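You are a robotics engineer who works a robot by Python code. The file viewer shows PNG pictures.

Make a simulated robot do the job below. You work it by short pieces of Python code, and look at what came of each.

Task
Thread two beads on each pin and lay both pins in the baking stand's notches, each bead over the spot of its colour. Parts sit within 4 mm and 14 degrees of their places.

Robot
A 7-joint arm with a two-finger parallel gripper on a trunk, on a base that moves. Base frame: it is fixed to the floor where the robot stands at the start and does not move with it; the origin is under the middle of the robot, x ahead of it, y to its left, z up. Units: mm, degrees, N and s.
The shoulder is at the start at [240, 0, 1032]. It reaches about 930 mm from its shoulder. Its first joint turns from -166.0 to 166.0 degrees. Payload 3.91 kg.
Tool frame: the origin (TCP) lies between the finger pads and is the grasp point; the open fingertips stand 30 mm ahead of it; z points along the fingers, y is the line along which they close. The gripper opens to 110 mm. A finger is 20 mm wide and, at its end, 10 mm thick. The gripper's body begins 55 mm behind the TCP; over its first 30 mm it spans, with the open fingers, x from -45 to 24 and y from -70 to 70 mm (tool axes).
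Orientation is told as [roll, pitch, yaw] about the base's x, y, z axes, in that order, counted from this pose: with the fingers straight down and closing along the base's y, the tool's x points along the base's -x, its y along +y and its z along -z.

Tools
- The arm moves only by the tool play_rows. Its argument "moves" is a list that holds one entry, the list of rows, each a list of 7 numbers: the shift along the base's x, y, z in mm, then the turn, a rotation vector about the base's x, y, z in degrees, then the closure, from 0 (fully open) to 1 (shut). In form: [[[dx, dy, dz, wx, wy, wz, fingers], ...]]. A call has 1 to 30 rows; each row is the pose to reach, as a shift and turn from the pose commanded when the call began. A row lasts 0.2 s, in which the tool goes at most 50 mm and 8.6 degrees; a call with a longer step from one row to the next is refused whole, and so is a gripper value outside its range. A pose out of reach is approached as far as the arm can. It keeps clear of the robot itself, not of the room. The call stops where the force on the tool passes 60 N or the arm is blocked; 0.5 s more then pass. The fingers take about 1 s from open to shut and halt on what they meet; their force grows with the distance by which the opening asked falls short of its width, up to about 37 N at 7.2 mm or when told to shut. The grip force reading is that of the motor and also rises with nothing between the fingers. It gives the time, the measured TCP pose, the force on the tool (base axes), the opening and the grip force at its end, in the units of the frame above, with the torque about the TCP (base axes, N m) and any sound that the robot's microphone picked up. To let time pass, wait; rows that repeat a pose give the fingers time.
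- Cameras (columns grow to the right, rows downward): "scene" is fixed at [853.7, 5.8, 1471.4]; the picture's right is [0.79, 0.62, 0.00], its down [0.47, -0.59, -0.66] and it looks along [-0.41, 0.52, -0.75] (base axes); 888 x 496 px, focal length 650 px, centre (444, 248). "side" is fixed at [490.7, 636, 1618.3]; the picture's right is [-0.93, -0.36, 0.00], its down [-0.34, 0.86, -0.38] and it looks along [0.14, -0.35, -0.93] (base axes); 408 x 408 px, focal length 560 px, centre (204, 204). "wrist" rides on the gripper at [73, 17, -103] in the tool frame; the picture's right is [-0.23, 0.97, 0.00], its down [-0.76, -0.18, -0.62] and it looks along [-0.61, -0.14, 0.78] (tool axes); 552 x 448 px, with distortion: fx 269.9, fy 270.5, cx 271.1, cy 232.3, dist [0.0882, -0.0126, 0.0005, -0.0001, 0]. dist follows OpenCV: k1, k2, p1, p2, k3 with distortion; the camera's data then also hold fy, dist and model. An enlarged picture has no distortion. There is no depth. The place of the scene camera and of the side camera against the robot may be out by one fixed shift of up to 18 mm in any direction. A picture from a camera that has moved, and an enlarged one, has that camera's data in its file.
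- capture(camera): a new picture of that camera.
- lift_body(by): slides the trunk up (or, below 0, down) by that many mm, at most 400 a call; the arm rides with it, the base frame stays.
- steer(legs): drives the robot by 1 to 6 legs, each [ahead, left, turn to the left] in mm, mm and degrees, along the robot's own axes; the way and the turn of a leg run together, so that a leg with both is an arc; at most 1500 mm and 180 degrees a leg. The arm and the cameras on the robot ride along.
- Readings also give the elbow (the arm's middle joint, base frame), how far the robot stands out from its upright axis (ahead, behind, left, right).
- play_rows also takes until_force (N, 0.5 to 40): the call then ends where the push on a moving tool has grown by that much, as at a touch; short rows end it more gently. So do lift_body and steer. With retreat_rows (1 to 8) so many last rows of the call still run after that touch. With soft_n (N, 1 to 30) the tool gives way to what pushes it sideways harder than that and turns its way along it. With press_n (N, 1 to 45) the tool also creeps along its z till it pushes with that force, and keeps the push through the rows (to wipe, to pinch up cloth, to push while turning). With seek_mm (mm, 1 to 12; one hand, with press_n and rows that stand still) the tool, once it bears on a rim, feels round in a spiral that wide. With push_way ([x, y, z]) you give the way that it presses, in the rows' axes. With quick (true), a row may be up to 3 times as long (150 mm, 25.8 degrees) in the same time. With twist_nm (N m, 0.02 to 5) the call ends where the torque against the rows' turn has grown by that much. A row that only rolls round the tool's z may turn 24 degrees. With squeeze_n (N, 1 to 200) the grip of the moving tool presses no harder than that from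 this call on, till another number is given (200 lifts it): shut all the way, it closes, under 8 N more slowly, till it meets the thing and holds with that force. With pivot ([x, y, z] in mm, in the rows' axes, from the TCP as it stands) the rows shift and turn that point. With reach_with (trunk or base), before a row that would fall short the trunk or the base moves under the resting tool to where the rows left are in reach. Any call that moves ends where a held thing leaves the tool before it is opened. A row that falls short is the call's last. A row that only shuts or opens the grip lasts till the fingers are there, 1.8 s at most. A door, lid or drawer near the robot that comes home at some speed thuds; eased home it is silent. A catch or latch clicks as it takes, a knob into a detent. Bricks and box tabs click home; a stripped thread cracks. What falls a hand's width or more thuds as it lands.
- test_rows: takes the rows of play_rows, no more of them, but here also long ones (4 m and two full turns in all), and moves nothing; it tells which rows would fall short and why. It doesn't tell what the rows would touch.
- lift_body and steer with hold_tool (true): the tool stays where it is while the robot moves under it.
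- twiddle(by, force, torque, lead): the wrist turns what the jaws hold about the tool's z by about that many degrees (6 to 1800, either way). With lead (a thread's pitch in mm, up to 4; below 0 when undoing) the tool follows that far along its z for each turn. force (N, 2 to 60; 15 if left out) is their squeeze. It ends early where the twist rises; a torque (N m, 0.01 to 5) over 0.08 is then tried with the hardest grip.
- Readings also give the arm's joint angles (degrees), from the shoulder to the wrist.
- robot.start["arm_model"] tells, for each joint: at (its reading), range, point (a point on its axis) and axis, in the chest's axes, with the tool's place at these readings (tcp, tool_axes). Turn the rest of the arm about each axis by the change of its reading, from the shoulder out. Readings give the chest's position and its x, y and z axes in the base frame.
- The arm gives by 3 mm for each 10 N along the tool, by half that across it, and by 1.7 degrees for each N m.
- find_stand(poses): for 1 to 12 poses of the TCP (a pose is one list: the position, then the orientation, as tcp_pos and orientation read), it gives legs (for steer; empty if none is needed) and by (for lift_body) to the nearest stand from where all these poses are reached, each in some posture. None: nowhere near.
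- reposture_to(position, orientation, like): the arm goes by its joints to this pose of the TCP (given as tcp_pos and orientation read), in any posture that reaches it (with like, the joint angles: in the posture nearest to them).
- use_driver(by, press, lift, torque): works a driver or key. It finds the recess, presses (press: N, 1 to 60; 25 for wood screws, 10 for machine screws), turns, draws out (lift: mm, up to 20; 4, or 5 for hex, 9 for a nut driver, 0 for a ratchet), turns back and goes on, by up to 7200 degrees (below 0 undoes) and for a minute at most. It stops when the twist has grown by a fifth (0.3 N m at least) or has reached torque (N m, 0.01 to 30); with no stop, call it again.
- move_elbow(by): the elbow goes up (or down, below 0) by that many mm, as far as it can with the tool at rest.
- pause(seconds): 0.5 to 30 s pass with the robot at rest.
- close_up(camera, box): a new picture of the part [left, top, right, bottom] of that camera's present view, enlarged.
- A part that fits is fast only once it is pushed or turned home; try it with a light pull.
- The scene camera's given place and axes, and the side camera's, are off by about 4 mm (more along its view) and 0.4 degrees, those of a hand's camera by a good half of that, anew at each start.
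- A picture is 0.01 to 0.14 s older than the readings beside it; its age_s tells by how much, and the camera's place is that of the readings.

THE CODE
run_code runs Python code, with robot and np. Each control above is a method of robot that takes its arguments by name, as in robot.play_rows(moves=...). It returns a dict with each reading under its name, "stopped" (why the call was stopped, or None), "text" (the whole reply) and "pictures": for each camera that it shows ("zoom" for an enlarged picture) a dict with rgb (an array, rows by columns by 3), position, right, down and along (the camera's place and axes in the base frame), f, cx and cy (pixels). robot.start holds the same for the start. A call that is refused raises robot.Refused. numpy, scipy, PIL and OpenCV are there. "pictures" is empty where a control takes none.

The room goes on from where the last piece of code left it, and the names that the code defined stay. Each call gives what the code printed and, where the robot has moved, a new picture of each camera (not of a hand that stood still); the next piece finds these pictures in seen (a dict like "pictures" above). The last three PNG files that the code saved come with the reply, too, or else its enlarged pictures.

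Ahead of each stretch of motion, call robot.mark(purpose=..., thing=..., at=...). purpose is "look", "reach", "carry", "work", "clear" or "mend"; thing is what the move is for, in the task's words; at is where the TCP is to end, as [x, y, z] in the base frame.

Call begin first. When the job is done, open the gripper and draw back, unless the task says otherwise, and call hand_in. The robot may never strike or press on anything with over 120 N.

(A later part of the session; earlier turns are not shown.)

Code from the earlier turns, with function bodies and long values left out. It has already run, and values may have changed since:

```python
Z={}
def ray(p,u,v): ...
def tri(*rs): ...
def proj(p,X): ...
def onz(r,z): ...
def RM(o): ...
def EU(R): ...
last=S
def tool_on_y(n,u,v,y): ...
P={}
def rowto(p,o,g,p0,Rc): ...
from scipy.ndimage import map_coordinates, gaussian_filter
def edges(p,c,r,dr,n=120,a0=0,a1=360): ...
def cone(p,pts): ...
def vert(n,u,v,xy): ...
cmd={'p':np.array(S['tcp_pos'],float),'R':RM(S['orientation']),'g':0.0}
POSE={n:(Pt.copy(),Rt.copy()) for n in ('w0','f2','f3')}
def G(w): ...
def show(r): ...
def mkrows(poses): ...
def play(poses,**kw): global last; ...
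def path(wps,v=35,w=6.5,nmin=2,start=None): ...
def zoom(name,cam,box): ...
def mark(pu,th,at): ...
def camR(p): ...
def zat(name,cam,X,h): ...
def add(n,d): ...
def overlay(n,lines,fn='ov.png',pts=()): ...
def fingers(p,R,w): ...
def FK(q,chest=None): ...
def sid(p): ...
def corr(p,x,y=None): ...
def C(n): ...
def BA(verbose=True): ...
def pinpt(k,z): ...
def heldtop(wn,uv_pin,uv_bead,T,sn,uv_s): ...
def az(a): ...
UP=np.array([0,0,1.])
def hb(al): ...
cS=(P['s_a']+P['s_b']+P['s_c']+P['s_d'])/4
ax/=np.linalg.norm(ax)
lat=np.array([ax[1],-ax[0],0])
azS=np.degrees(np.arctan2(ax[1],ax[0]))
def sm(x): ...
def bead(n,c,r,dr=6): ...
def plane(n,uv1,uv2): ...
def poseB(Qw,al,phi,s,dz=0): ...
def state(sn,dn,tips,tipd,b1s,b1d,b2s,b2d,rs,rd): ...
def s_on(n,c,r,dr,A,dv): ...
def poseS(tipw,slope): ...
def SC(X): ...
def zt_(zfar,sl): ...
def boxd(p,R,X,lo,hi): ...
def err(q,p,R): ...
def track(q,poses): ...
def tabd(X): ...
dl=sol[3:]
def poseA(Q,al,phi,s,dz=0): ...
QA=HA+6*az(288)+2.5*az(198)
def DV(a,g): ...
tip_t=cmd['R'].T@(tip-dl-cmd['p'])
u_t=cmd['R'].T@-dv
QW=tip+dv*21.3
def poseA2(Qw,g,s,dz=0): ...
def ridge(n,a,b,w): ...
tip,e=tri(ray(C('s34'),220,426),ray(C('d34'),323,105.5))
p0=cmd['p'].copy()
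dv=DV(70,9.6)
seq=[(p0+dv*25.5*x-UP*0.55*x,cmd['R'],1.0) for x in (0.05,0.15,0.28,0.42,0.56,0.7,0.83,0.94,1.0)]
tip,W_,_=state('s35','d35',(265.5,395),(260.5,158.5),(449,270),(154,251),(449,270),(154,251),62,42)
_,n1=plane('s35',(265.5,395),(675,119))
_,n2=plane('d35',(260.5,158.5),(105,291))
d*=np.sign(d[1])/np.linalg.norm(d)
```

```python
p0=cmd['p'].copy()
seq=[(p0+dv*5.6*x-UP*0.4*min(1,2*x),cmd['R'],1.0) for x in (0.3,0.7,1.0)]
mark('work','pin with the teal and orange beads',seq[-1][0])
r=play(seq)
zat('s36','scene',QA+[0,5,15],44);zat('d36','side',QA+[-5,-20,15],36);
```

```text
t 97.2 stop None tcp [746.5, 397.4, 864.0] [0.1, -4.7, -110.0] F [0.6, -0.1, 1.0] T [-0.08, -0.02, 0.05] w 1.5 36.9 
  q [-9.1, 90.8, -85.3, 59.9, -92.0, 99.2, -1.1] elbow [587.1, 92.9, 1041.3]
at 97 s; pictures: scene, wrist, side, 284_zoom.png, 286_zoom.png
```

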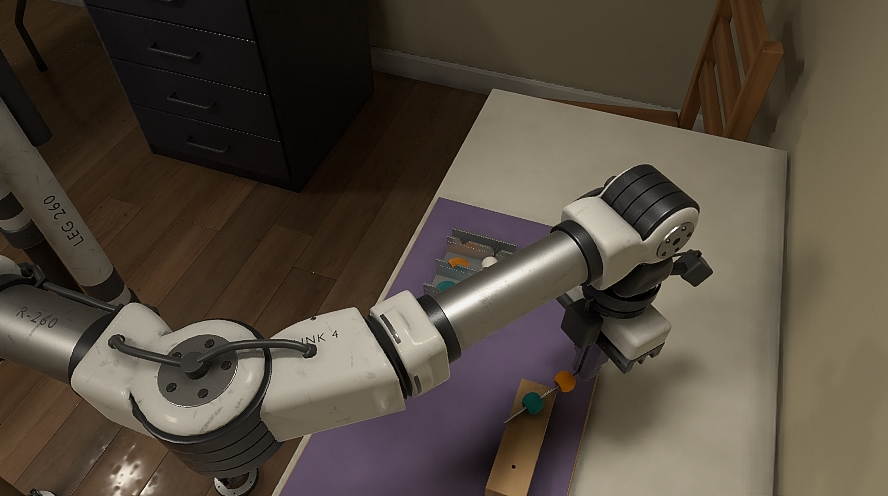

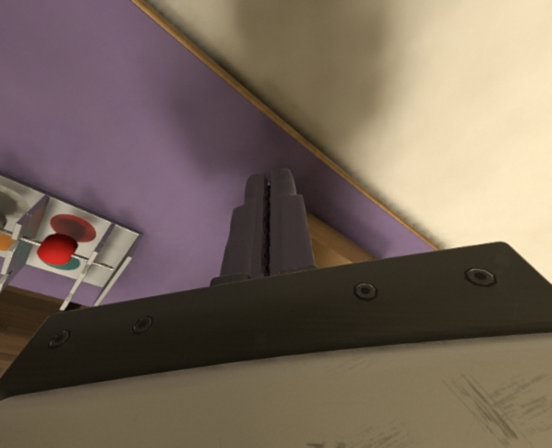

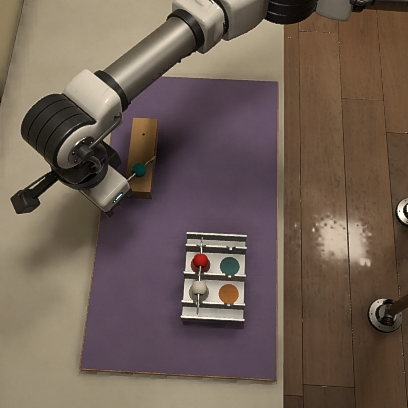

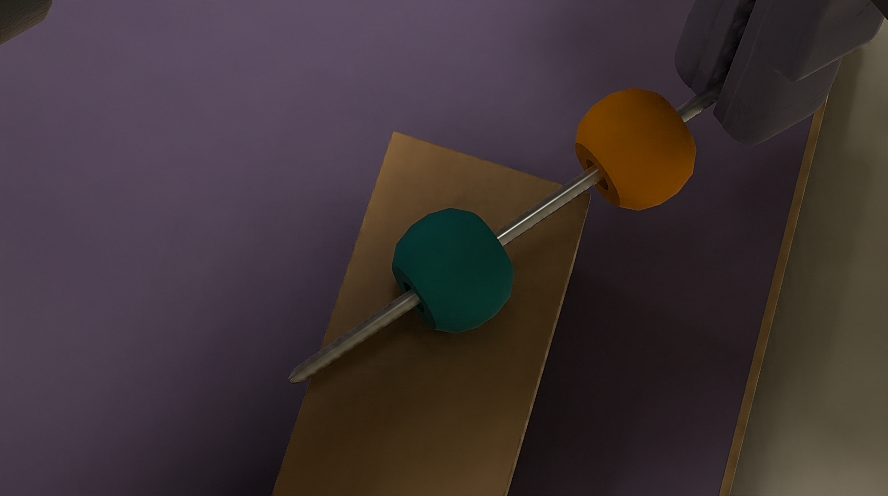

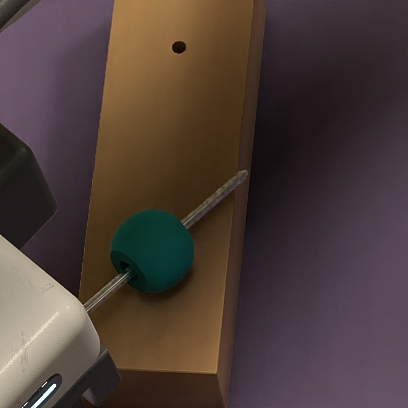

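```python
tip,W_,_=state('s36','d36',(288,380),(247,172),(452,270),(152,251),(452,270),(152,251),62,42)
sb={}
for nm,c in (('teal',(452,270)),('orange',(635,149))):
    sb[nm]=s_on('s36',c,61,6,tip,d)
print(sb);assert abs(sb['orange']-sb['teal']-42)<1.8
u_t=cmd['R'].T@-DV(70.0,9.4);psiA=np.degrees(np.arctan2(-u_t[0],u_t[2]));print(psiA)
def poseS(tipw,slope):
    R=RM([0,psiA-90+slope,azS-180]);return tipw-dl-R@tip_t,R,1.0
tipS=cS-ax*58.3-lat*22.0;tipS[2]=819.0
hv=poseS(tipS+UP*16,3);pl=psiA-90+3
p0=cmd['p'].copy()
wps=[(p0+[0,0,22],[0,pl+3,-110],1.0),([700,412,892],[0,pl,-102],1.0),([610,450,892],[0,pl,-86],1.0),(hv[0]+[22,-8,20],[0,pl,azS-182],1.0),(hv[0],hv[1],1.0)]
seq=path(wps,v=22,w=4);print(len(seq),hv[0],robot.test_rows(moves=[mkrows(seq)])['text'],track(last['joint angles'],seq)[-1])
for p,R,g in seq: print(SC(p+dl+R@tip_t).round(),SC(p+dl+R@(tip_t-37*u_t)).round(),SC(p+dl+R@(tip_t-80*u_t)).round())
```

```text
tip [707.01 293.67 826.37] [0.1, 0.1]
bead [719.87 327.88 832.93] [0.1, 0.1] [array([451.98, 270.49]), array([151.84, 250.6 ])] s 37.1 slope 10.2 az 69.4 edge 19.4
bead [719.87 327.88 832.93] [0.1, 0.1] [array([451.98, 270.49]), array([151.84, 250.6 ])] s 37.1 slope 10.2 az 69.4 edge 19.4
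cmd tip [708.6  294.23 823.97] cmd-read [-0.38 -0.37 -0.09]
{'teal': np.float64(37.2), 'orange': np.float64(79.7)}
76.05028657110354
14 [517.4  482.99 859.99] every row is in reach [-21.3   90.94 -86.82  83.51 -90.05 104.2   -3.34]
[-185.  101.  841.] [-156.  123.  846.] [-122.  150.  852.]
[-186.  100.  857.] [-157.  122.  861.] [-123.  148.  865.]
[-179.   89.  863.] [-148.  109.  866.] [-112.  133.  869.]
[-167.   72.  867.] [-135.   91.  869.] [-98. 112. 871.]
[-156.   62.  867.] [-123.   78.  869.] [-85.  97. 871.]
[-145.   52.  867.] [-110.   66.  869.] [-71.  83. 871.]
[-132.   42.  867.] [-97.  54. 869.] [-57.  68. 871.]
[-120.   32.  867.] [-84.  42. 869.] [-43.  54. 871.]
[-108.   22.  867.] [-72.  30. 869.] [-30.  39. 871.]
[-95.  11. 864.] [-59.  16. 866.] [-16.  23. 868.]
[-83.   0. 860.] [-46.   3. 862.] [ -3.   7. 864.]
[-71.  -9. 854.] [-34.  -8. 856.] [  9.  -7. 858.]
[-62. -18. 842.] [-25. -18. 844.] [ 18. -17. 846.]
[-58. -22. 835.] [-21. -22. 837.] [ 22. -22. 839.]
at 97 s; pictures: scene, wrist, side
```

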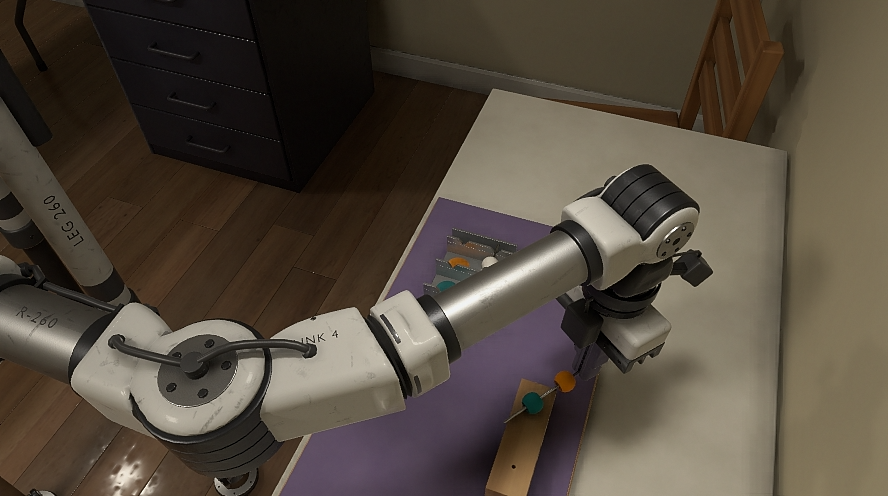

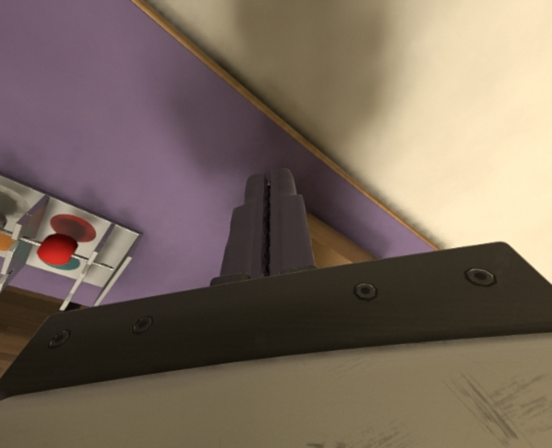

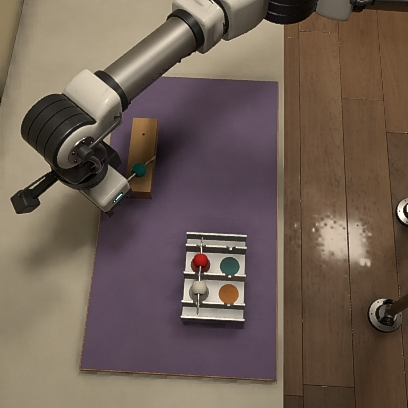

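```python
hv=poseS(tipS+UP*17,3);wps[-1]=(hv[0],hv[1],1.0)
seq=path(wps,v=18,w=4)
mark('carry','pin with the teal and orange beads',hv[0])
r=play(seq)
zoom('w37','wrist',[130,110,370,300])
zat('s37','scene',P['n_t2']+[0,0,10],55);zat('d37','side',P['n_t2']+[0,0,10],52);
```

```text
t 101.0 stop None tcp [516.9, 483.0, 860.0] [0.1, -11.1, -71.9] F [0.3, -1.0, -0.9] T [-0.02, 0.01, -0.03] w 1.5 37.0 
  q [-21.3, 96.0, -92.6, 83.6, -84.6, 99.2, -3.7] elbow [562.5, 163.4, 1069.5]
at 101 s; pictures: scene, wrist, side, 291_zoom.png, 293_zoom.png, 295_zoom.png
```

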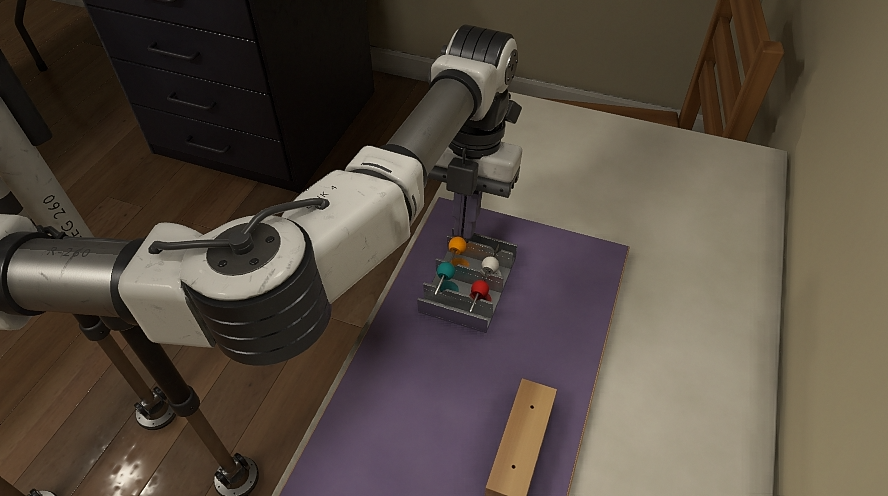

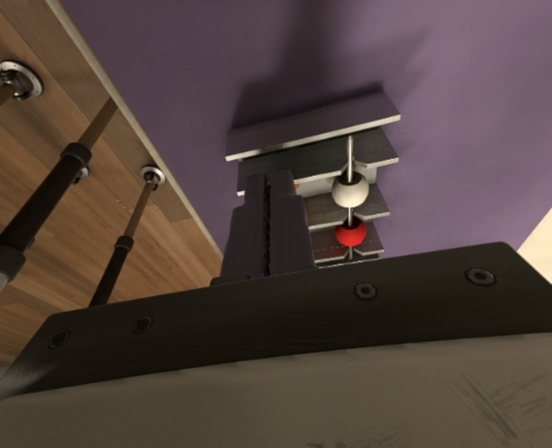

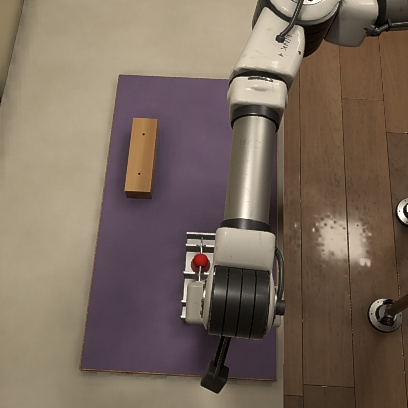

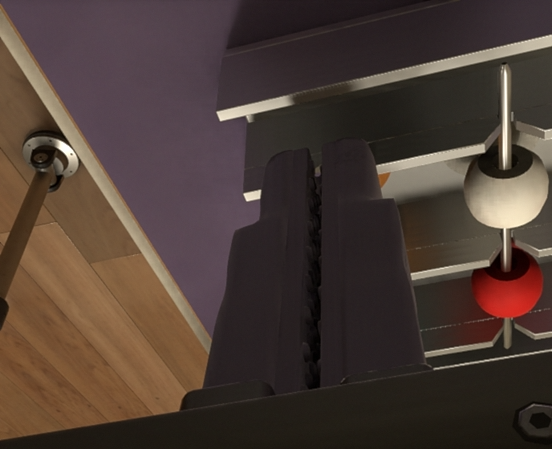

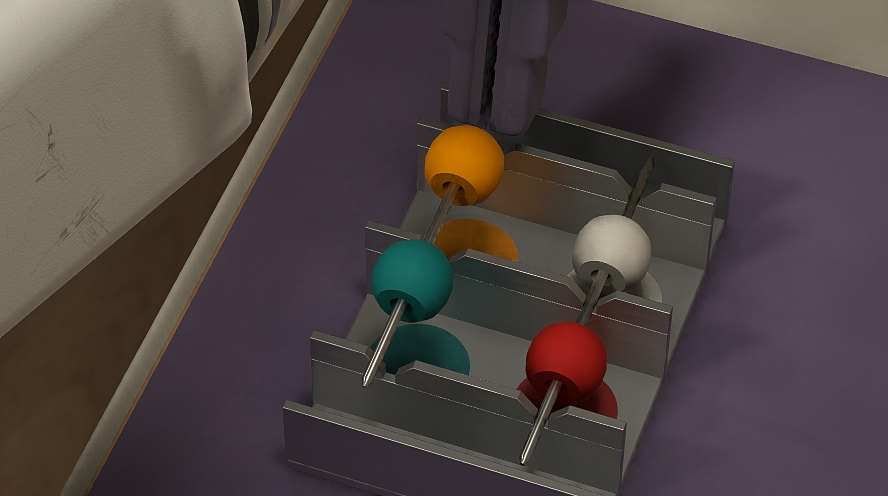

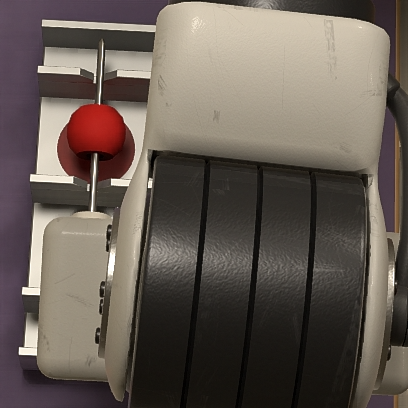

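```python
zoom('w37b','wrist',[215,135,305,215])
def place(sn,tipuv,b1,b2,z,sl,r=40):
    t=onz(ray(C(sn),*tipuv),z);k=np.sin(np.radians(sl))
    A=onz(bead(sn,b1,r,4)[0],z+37.2*k-0.4);B=onz(bead(sn,b2,r-1,4)[0],z+79.7*k-0.4)
    print('z',z,'tip',SC(t),'teal',SC(A),'orange',SC(B));return t,A,B
for z in (834,836,838):
    t,A,B=place('s37',(365,384.5),(412,280),(464,165),z,3)
    dd=(B+0.4*UP-t);dd/=np.linalg.norm(dd);print('   top in wrist',proj(C('w37b'),t+dd*115.2))
print('s_d',proj(C('w37b'),P['s_d']),'s_d in w37',proj(C('w37'),P['s_d']),'pin1 tip in w37',proj(C('w37'),cS+ax*57.86+lat*21.41+UP*(818.9-cS[2])))
o,dd=ray(C('w32'),257,131.5);R=POSE['w32'][1];print('known top px',proj(C('w37b'),C('w37b')['position']+camR(C('w37b'))@(camR(C('w32')).T@dd)*140))
```

```text
z 834 tip [-58.23 -22.82 834.  ] teal [-21.78 -23.06 835.55] orange [ 20.57 -23.07 837.77]
   top in wrist [309.65 306.06]
z 836 tip [-59.62 -22.26 836.  ] teal [-23.29 -22.5  837.55] orange [ 18.91 -22.5  839.77]
   top in wrist [320.23 331.06]
z 838 tip [-61.01 -21.7  838.  ] teal [-24.8  -21.93 839.55] orange [ 17.26 -21.94 841.77]
   top in wrist [330.85 356.19]
s_d [ 71.35 166.36] s_d in w37 [213.08 129.89] pin1 tip in w37 [495.27  83.9 ]
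known top px [324.75 275.43]
at 101 s; pictures: 297_zoom.png
```

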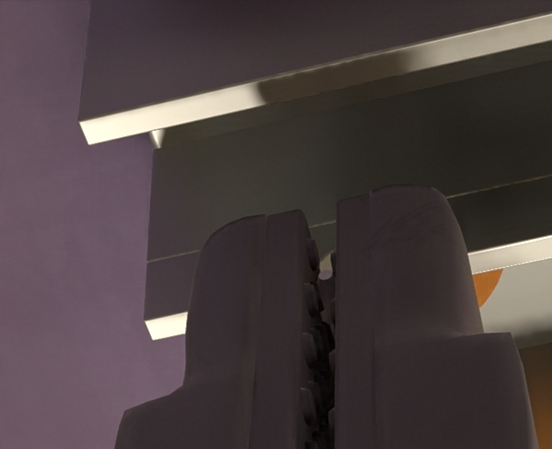

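```python
seq=[]
for zf,sl,x in ((834,4,0.5),(830,5.5,1),(826,7.2,1),(823.3,8.4,1),(821.8,8.7,1),(820.9,8.7,1),(820.1,8.7,1),(819.5,8.7,1)):
    t=tipS+(ax*1.9+lat*0.5)*x;t[2]=zf-15.5*np.tan(np.radians(sl));seq.append(poseS(t,sl))
mark('carry','pin with the teal and orange beads',seq[-1][0])
r=play(seq,until_force=2);print(seq[-1][0])
zoom('w38','wrist',[215,135,305,215])
zat('s38','scene',P['n_t2']+[0,0,10],55);
```

```text
t 103.4 stop stopped in row 8: the force on the tool changed by as much as was asked; the commanded pose now lies on the row's line, as far along as the tool got tcp [517.5, 482.2, 853.5] [0.2, -5.4, -71.9] F [-0.6, 0.0, -0.5] T [-0.02, 0.02, 0.01] w 1.5 36.9 
  q [-17.8, 94.5, -91.2, 87.2, -85.8, 94.4, -3.3] elbow [571.2, 142.7, 1060.3]
[518.3  481.83 853.23]
at 103 s; pictures: scene, wrist, side, 299_zoom.png, 301_zoom.png
```

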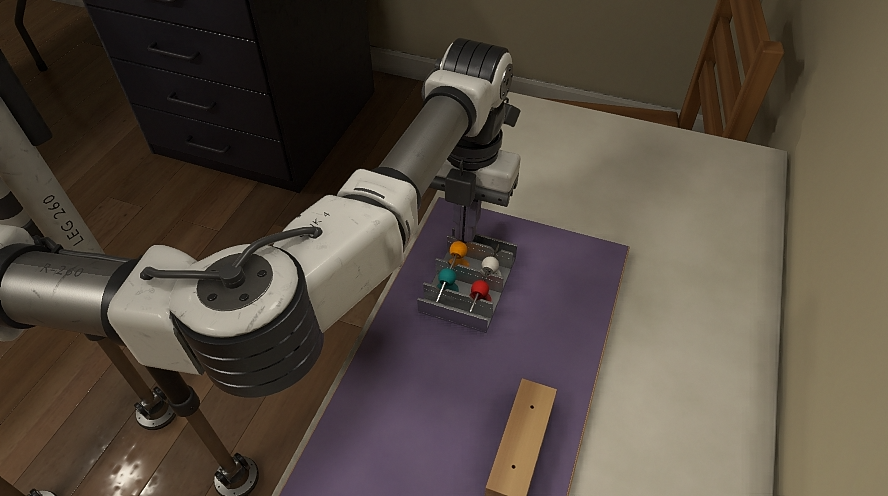

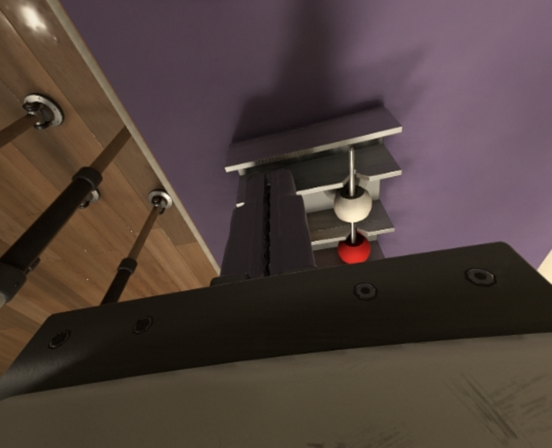

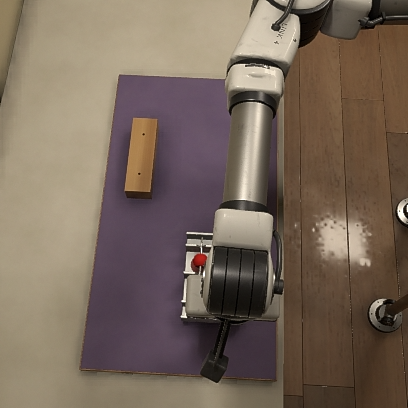

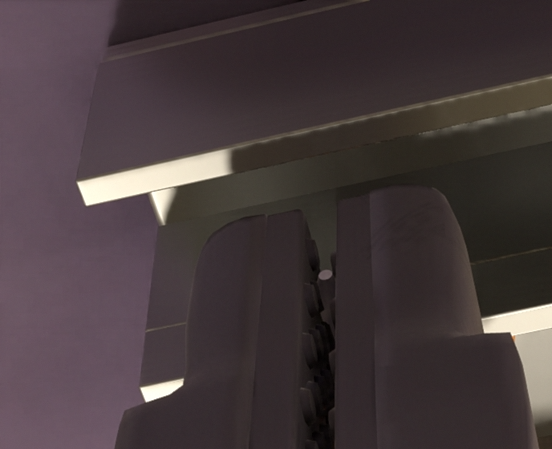

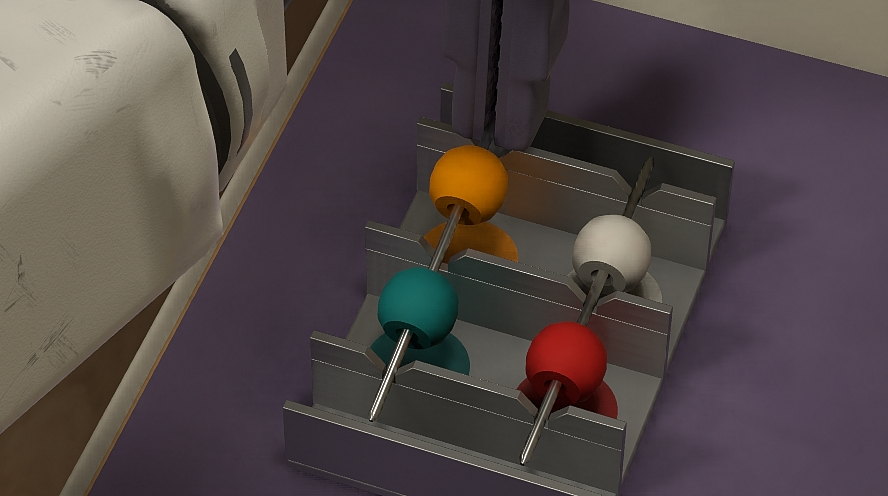

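```python
t,A,B=place('s38',(371.5,419),(418,307),(469,185),817.2,8.7)
assert abs(SC(A)[0]+21)<2 and abs(SC(B)[0]-21)<2 and abs(SC(B)[1]+22)<1.5
mark('clear','pin with the teal and orange beads',cmd['p'])
r=play([(cmd['p'],cmd['R'],G(14))]);print([l for l in r['text'].split('\n') if 'sound' in l or 'hear' in l])
zoom('w39','wrist',[200,110,420,300])
zat('s39','scene',P['n_t2']+[0,0,10],55);
```

```text
z 817.2 tip [-56.79 -21.73 817.2 ] teal [-20.53 -21.86 822.43] orange [ 21.41 -21.98 828.86]
t 104.1 stop None tcp [517.5, 482.1, 853.5] [0.1, -5.4, -71.9] F [0.0, 0.1, 0.9] T [0.01, 0.03, 0.01] w 13.7 0.5 
  q [-17.8, 94.5, -91.2, 87.2, -85.8, 94.4, -3.3] elbow [571.2, 142.7, 1060.3]
[]
at 104 s; pictures: scene, wrist, side, 304_zoom.png, 306_zoom.png
```

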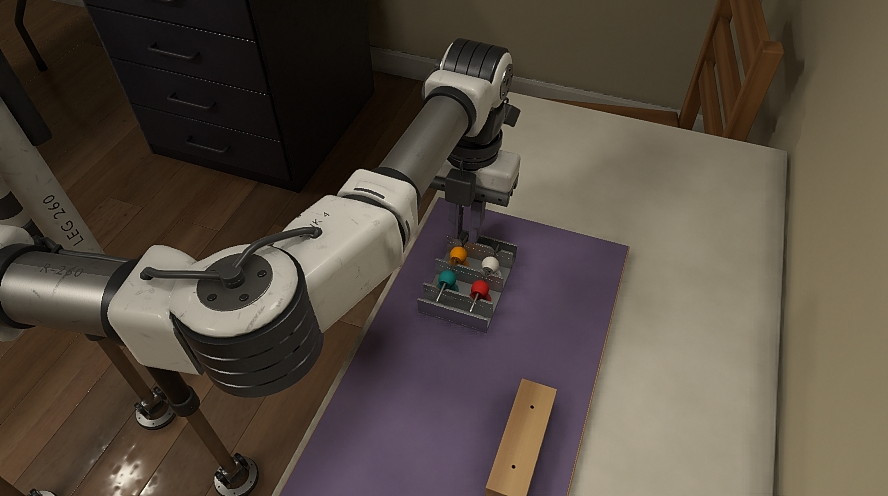

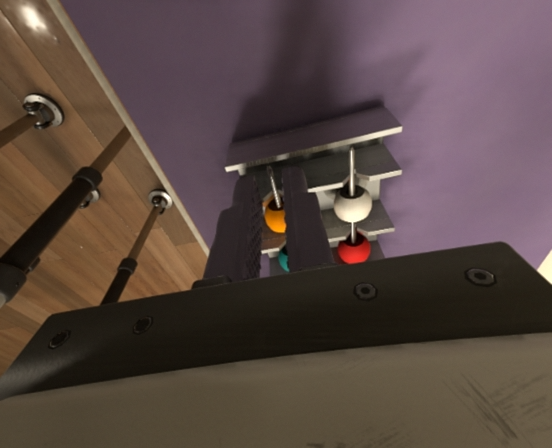

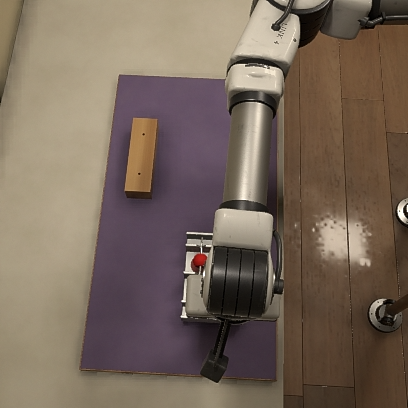

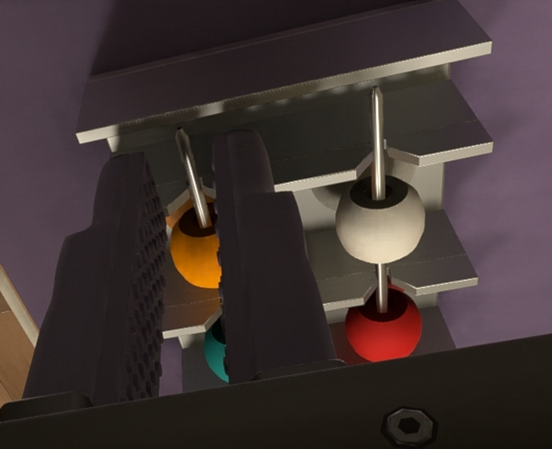

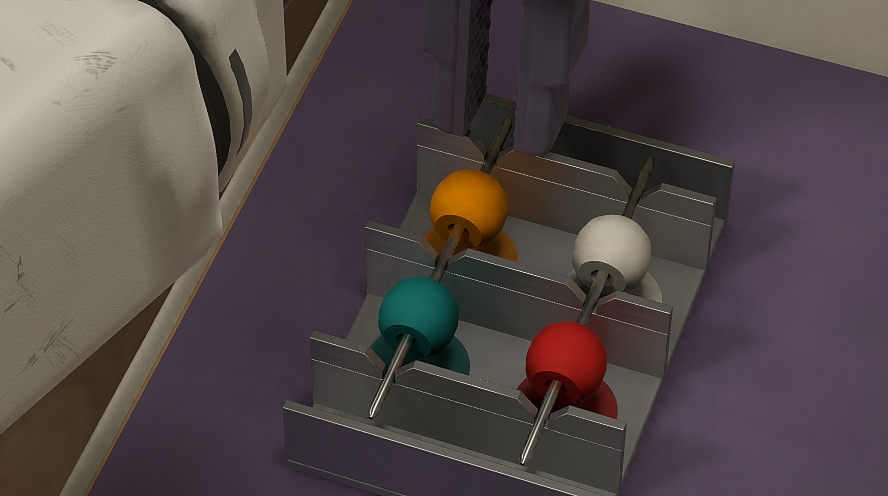

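```python
t,A,B=place('s39',(371.5,416.5),(419,317),(468,208),818.9,0,r=39.5)
assert abs(SC(A)[0]+21)<3 and abs(SC(B)[0]-21)<3
p0=cmd['p'].copy();end=np.array([425,400,1010.])
mark('clear','pin with the teal and orange beads',end)
r=play(path([(p0+[0,0,45],cmd['R'],G(14)),(end,[0,0,-65],0.0)],v=30))
zoom('sF','scene',[405,222,530,335]);zoom('dF','side',[164,227,264,327]);
```

```text
z 818.9 tip [-57.17 -21.56 818.9 ] teal [-20.53 -21.73 818.5 ] orange [ 21.45 -21.86 818.5 ]
t 106.3 stop None tcp [427.1, 400.1, 1009.8] [0.2, 0.4, -65.2] F [0.5, -0.8, -0.1] T [0.05, -0.02, 0.01] w 109.9 0.1 
  q [-7.5, 105.2, -73.0, 109.1, -70.0, 100.1, 5.9] elbow [576.7, 78.1, 1139.5]
at 106 s; pictures: scene, wrist, side, 309_zoom.png, 310_zoom.png
```

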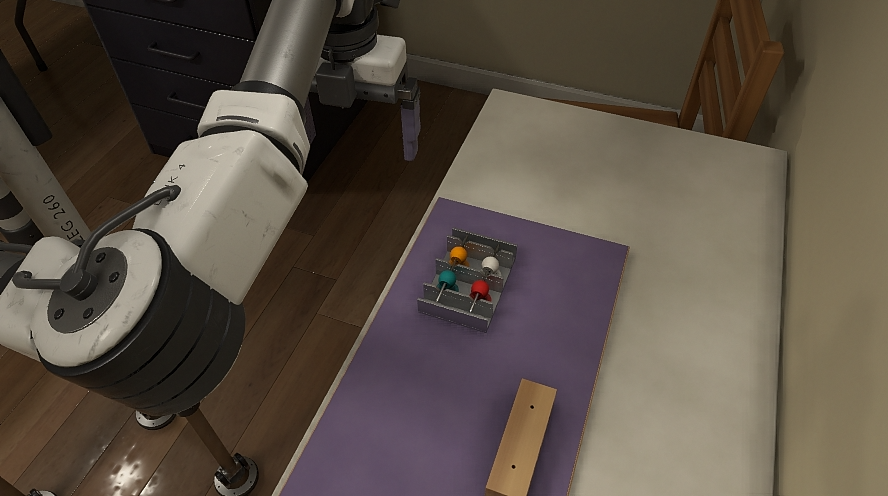

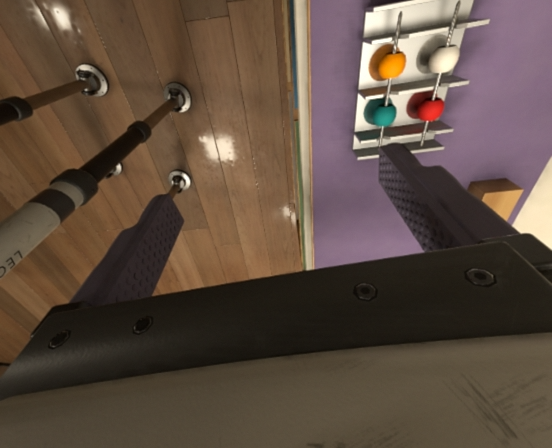

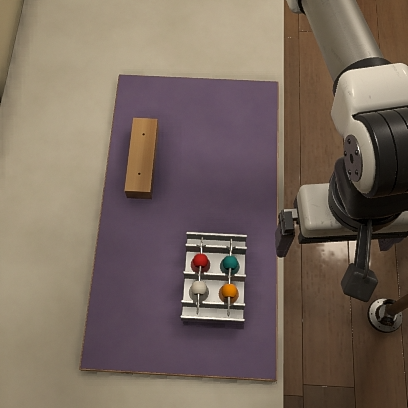

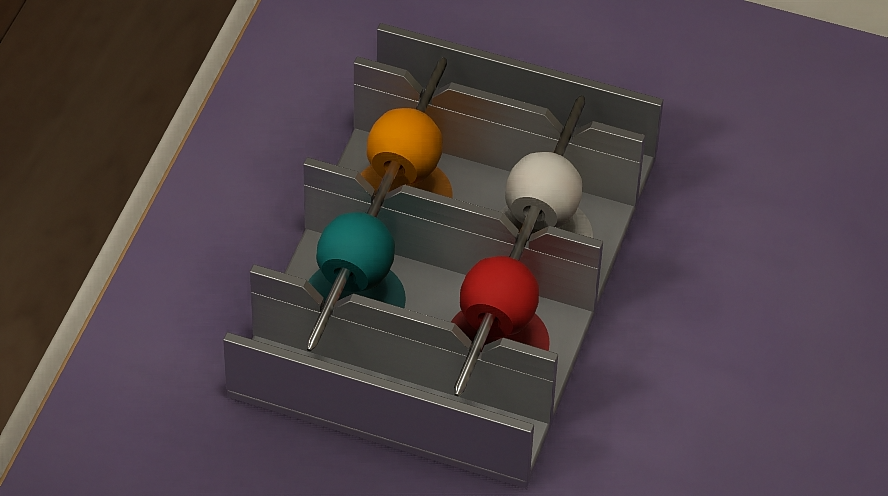

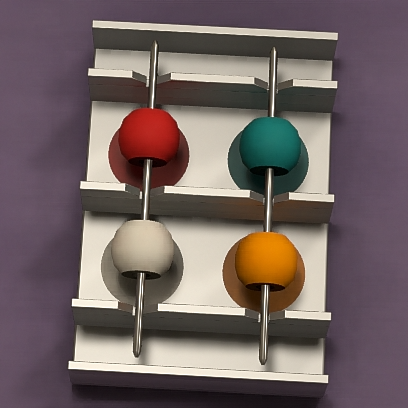

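```python
spots={'teal':(258.5,172.5),'red':(150,166.5),'white':(144,268.5),'orange':(254.5,274.5)}
for nm,a,b in (('red',(499,295),(149,138)),('white',(544,190),(142,249)),('teal',(356,251),(270,146)),('orange',(405,146),(267,262))):
    X,e=tri(bead('sF',a,38.5,4)[0],bead('dF',b,30.5,3)[0]);sp=onz(bead('stand_side',spots[nm],37,3)[0],795)
    print(nm,SC(X),'spot',SC(sp)[:2],'off',round(np.linalg.norm((X-sp)[:2]),1))
for nm,a,b in (('pin1 a',(457,392.5),(155.5,42)),('pin1 b',(582.5,97),(136,356)),('pin2 a',(309.5,347.5),(274,47.5)),('pin2 b',(445,57),(263,364)),('s_a',(531,431),(93,21)),('s_d',(380,24),(328,382))):
    print(nm,SC(tri(ray(C('sF'),*a),ray(C('dF'),*b))[0]))
print(SC(P['s_a']),SC(P['s_d']))
```

```text
red [-21.09  21.75 817.97] spot [-21.09  22.07] off 0.3
white [ 19.94  21.83 818.39] spot [20.52 22.15] off 0.7
teal [-20.04 -21.78 817.92] spot [-21.07 -21.78] off 1.0
orange [ 21.82 -21.84 818.08] spot [ 20.54 -21.77] off 1.3
pin1 a [-57.02  21.38 818.66]
pin1 b [ 57.69  21.72 818.63]
pin2 a [-57.06 -21.79 819.05]
pin2 b [ 58.25 -22.   819.12]
s_a [-63.29  44.57 820.42]
s_d [ 63.39 -44.59 820.08]
[-63.38  44.68 820.11] [ 63.36 -44.76 820.16]
at 106 s; pictures: none, as the robot has not moved
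```

Request:
hand_in()

```text
Handed in.
```

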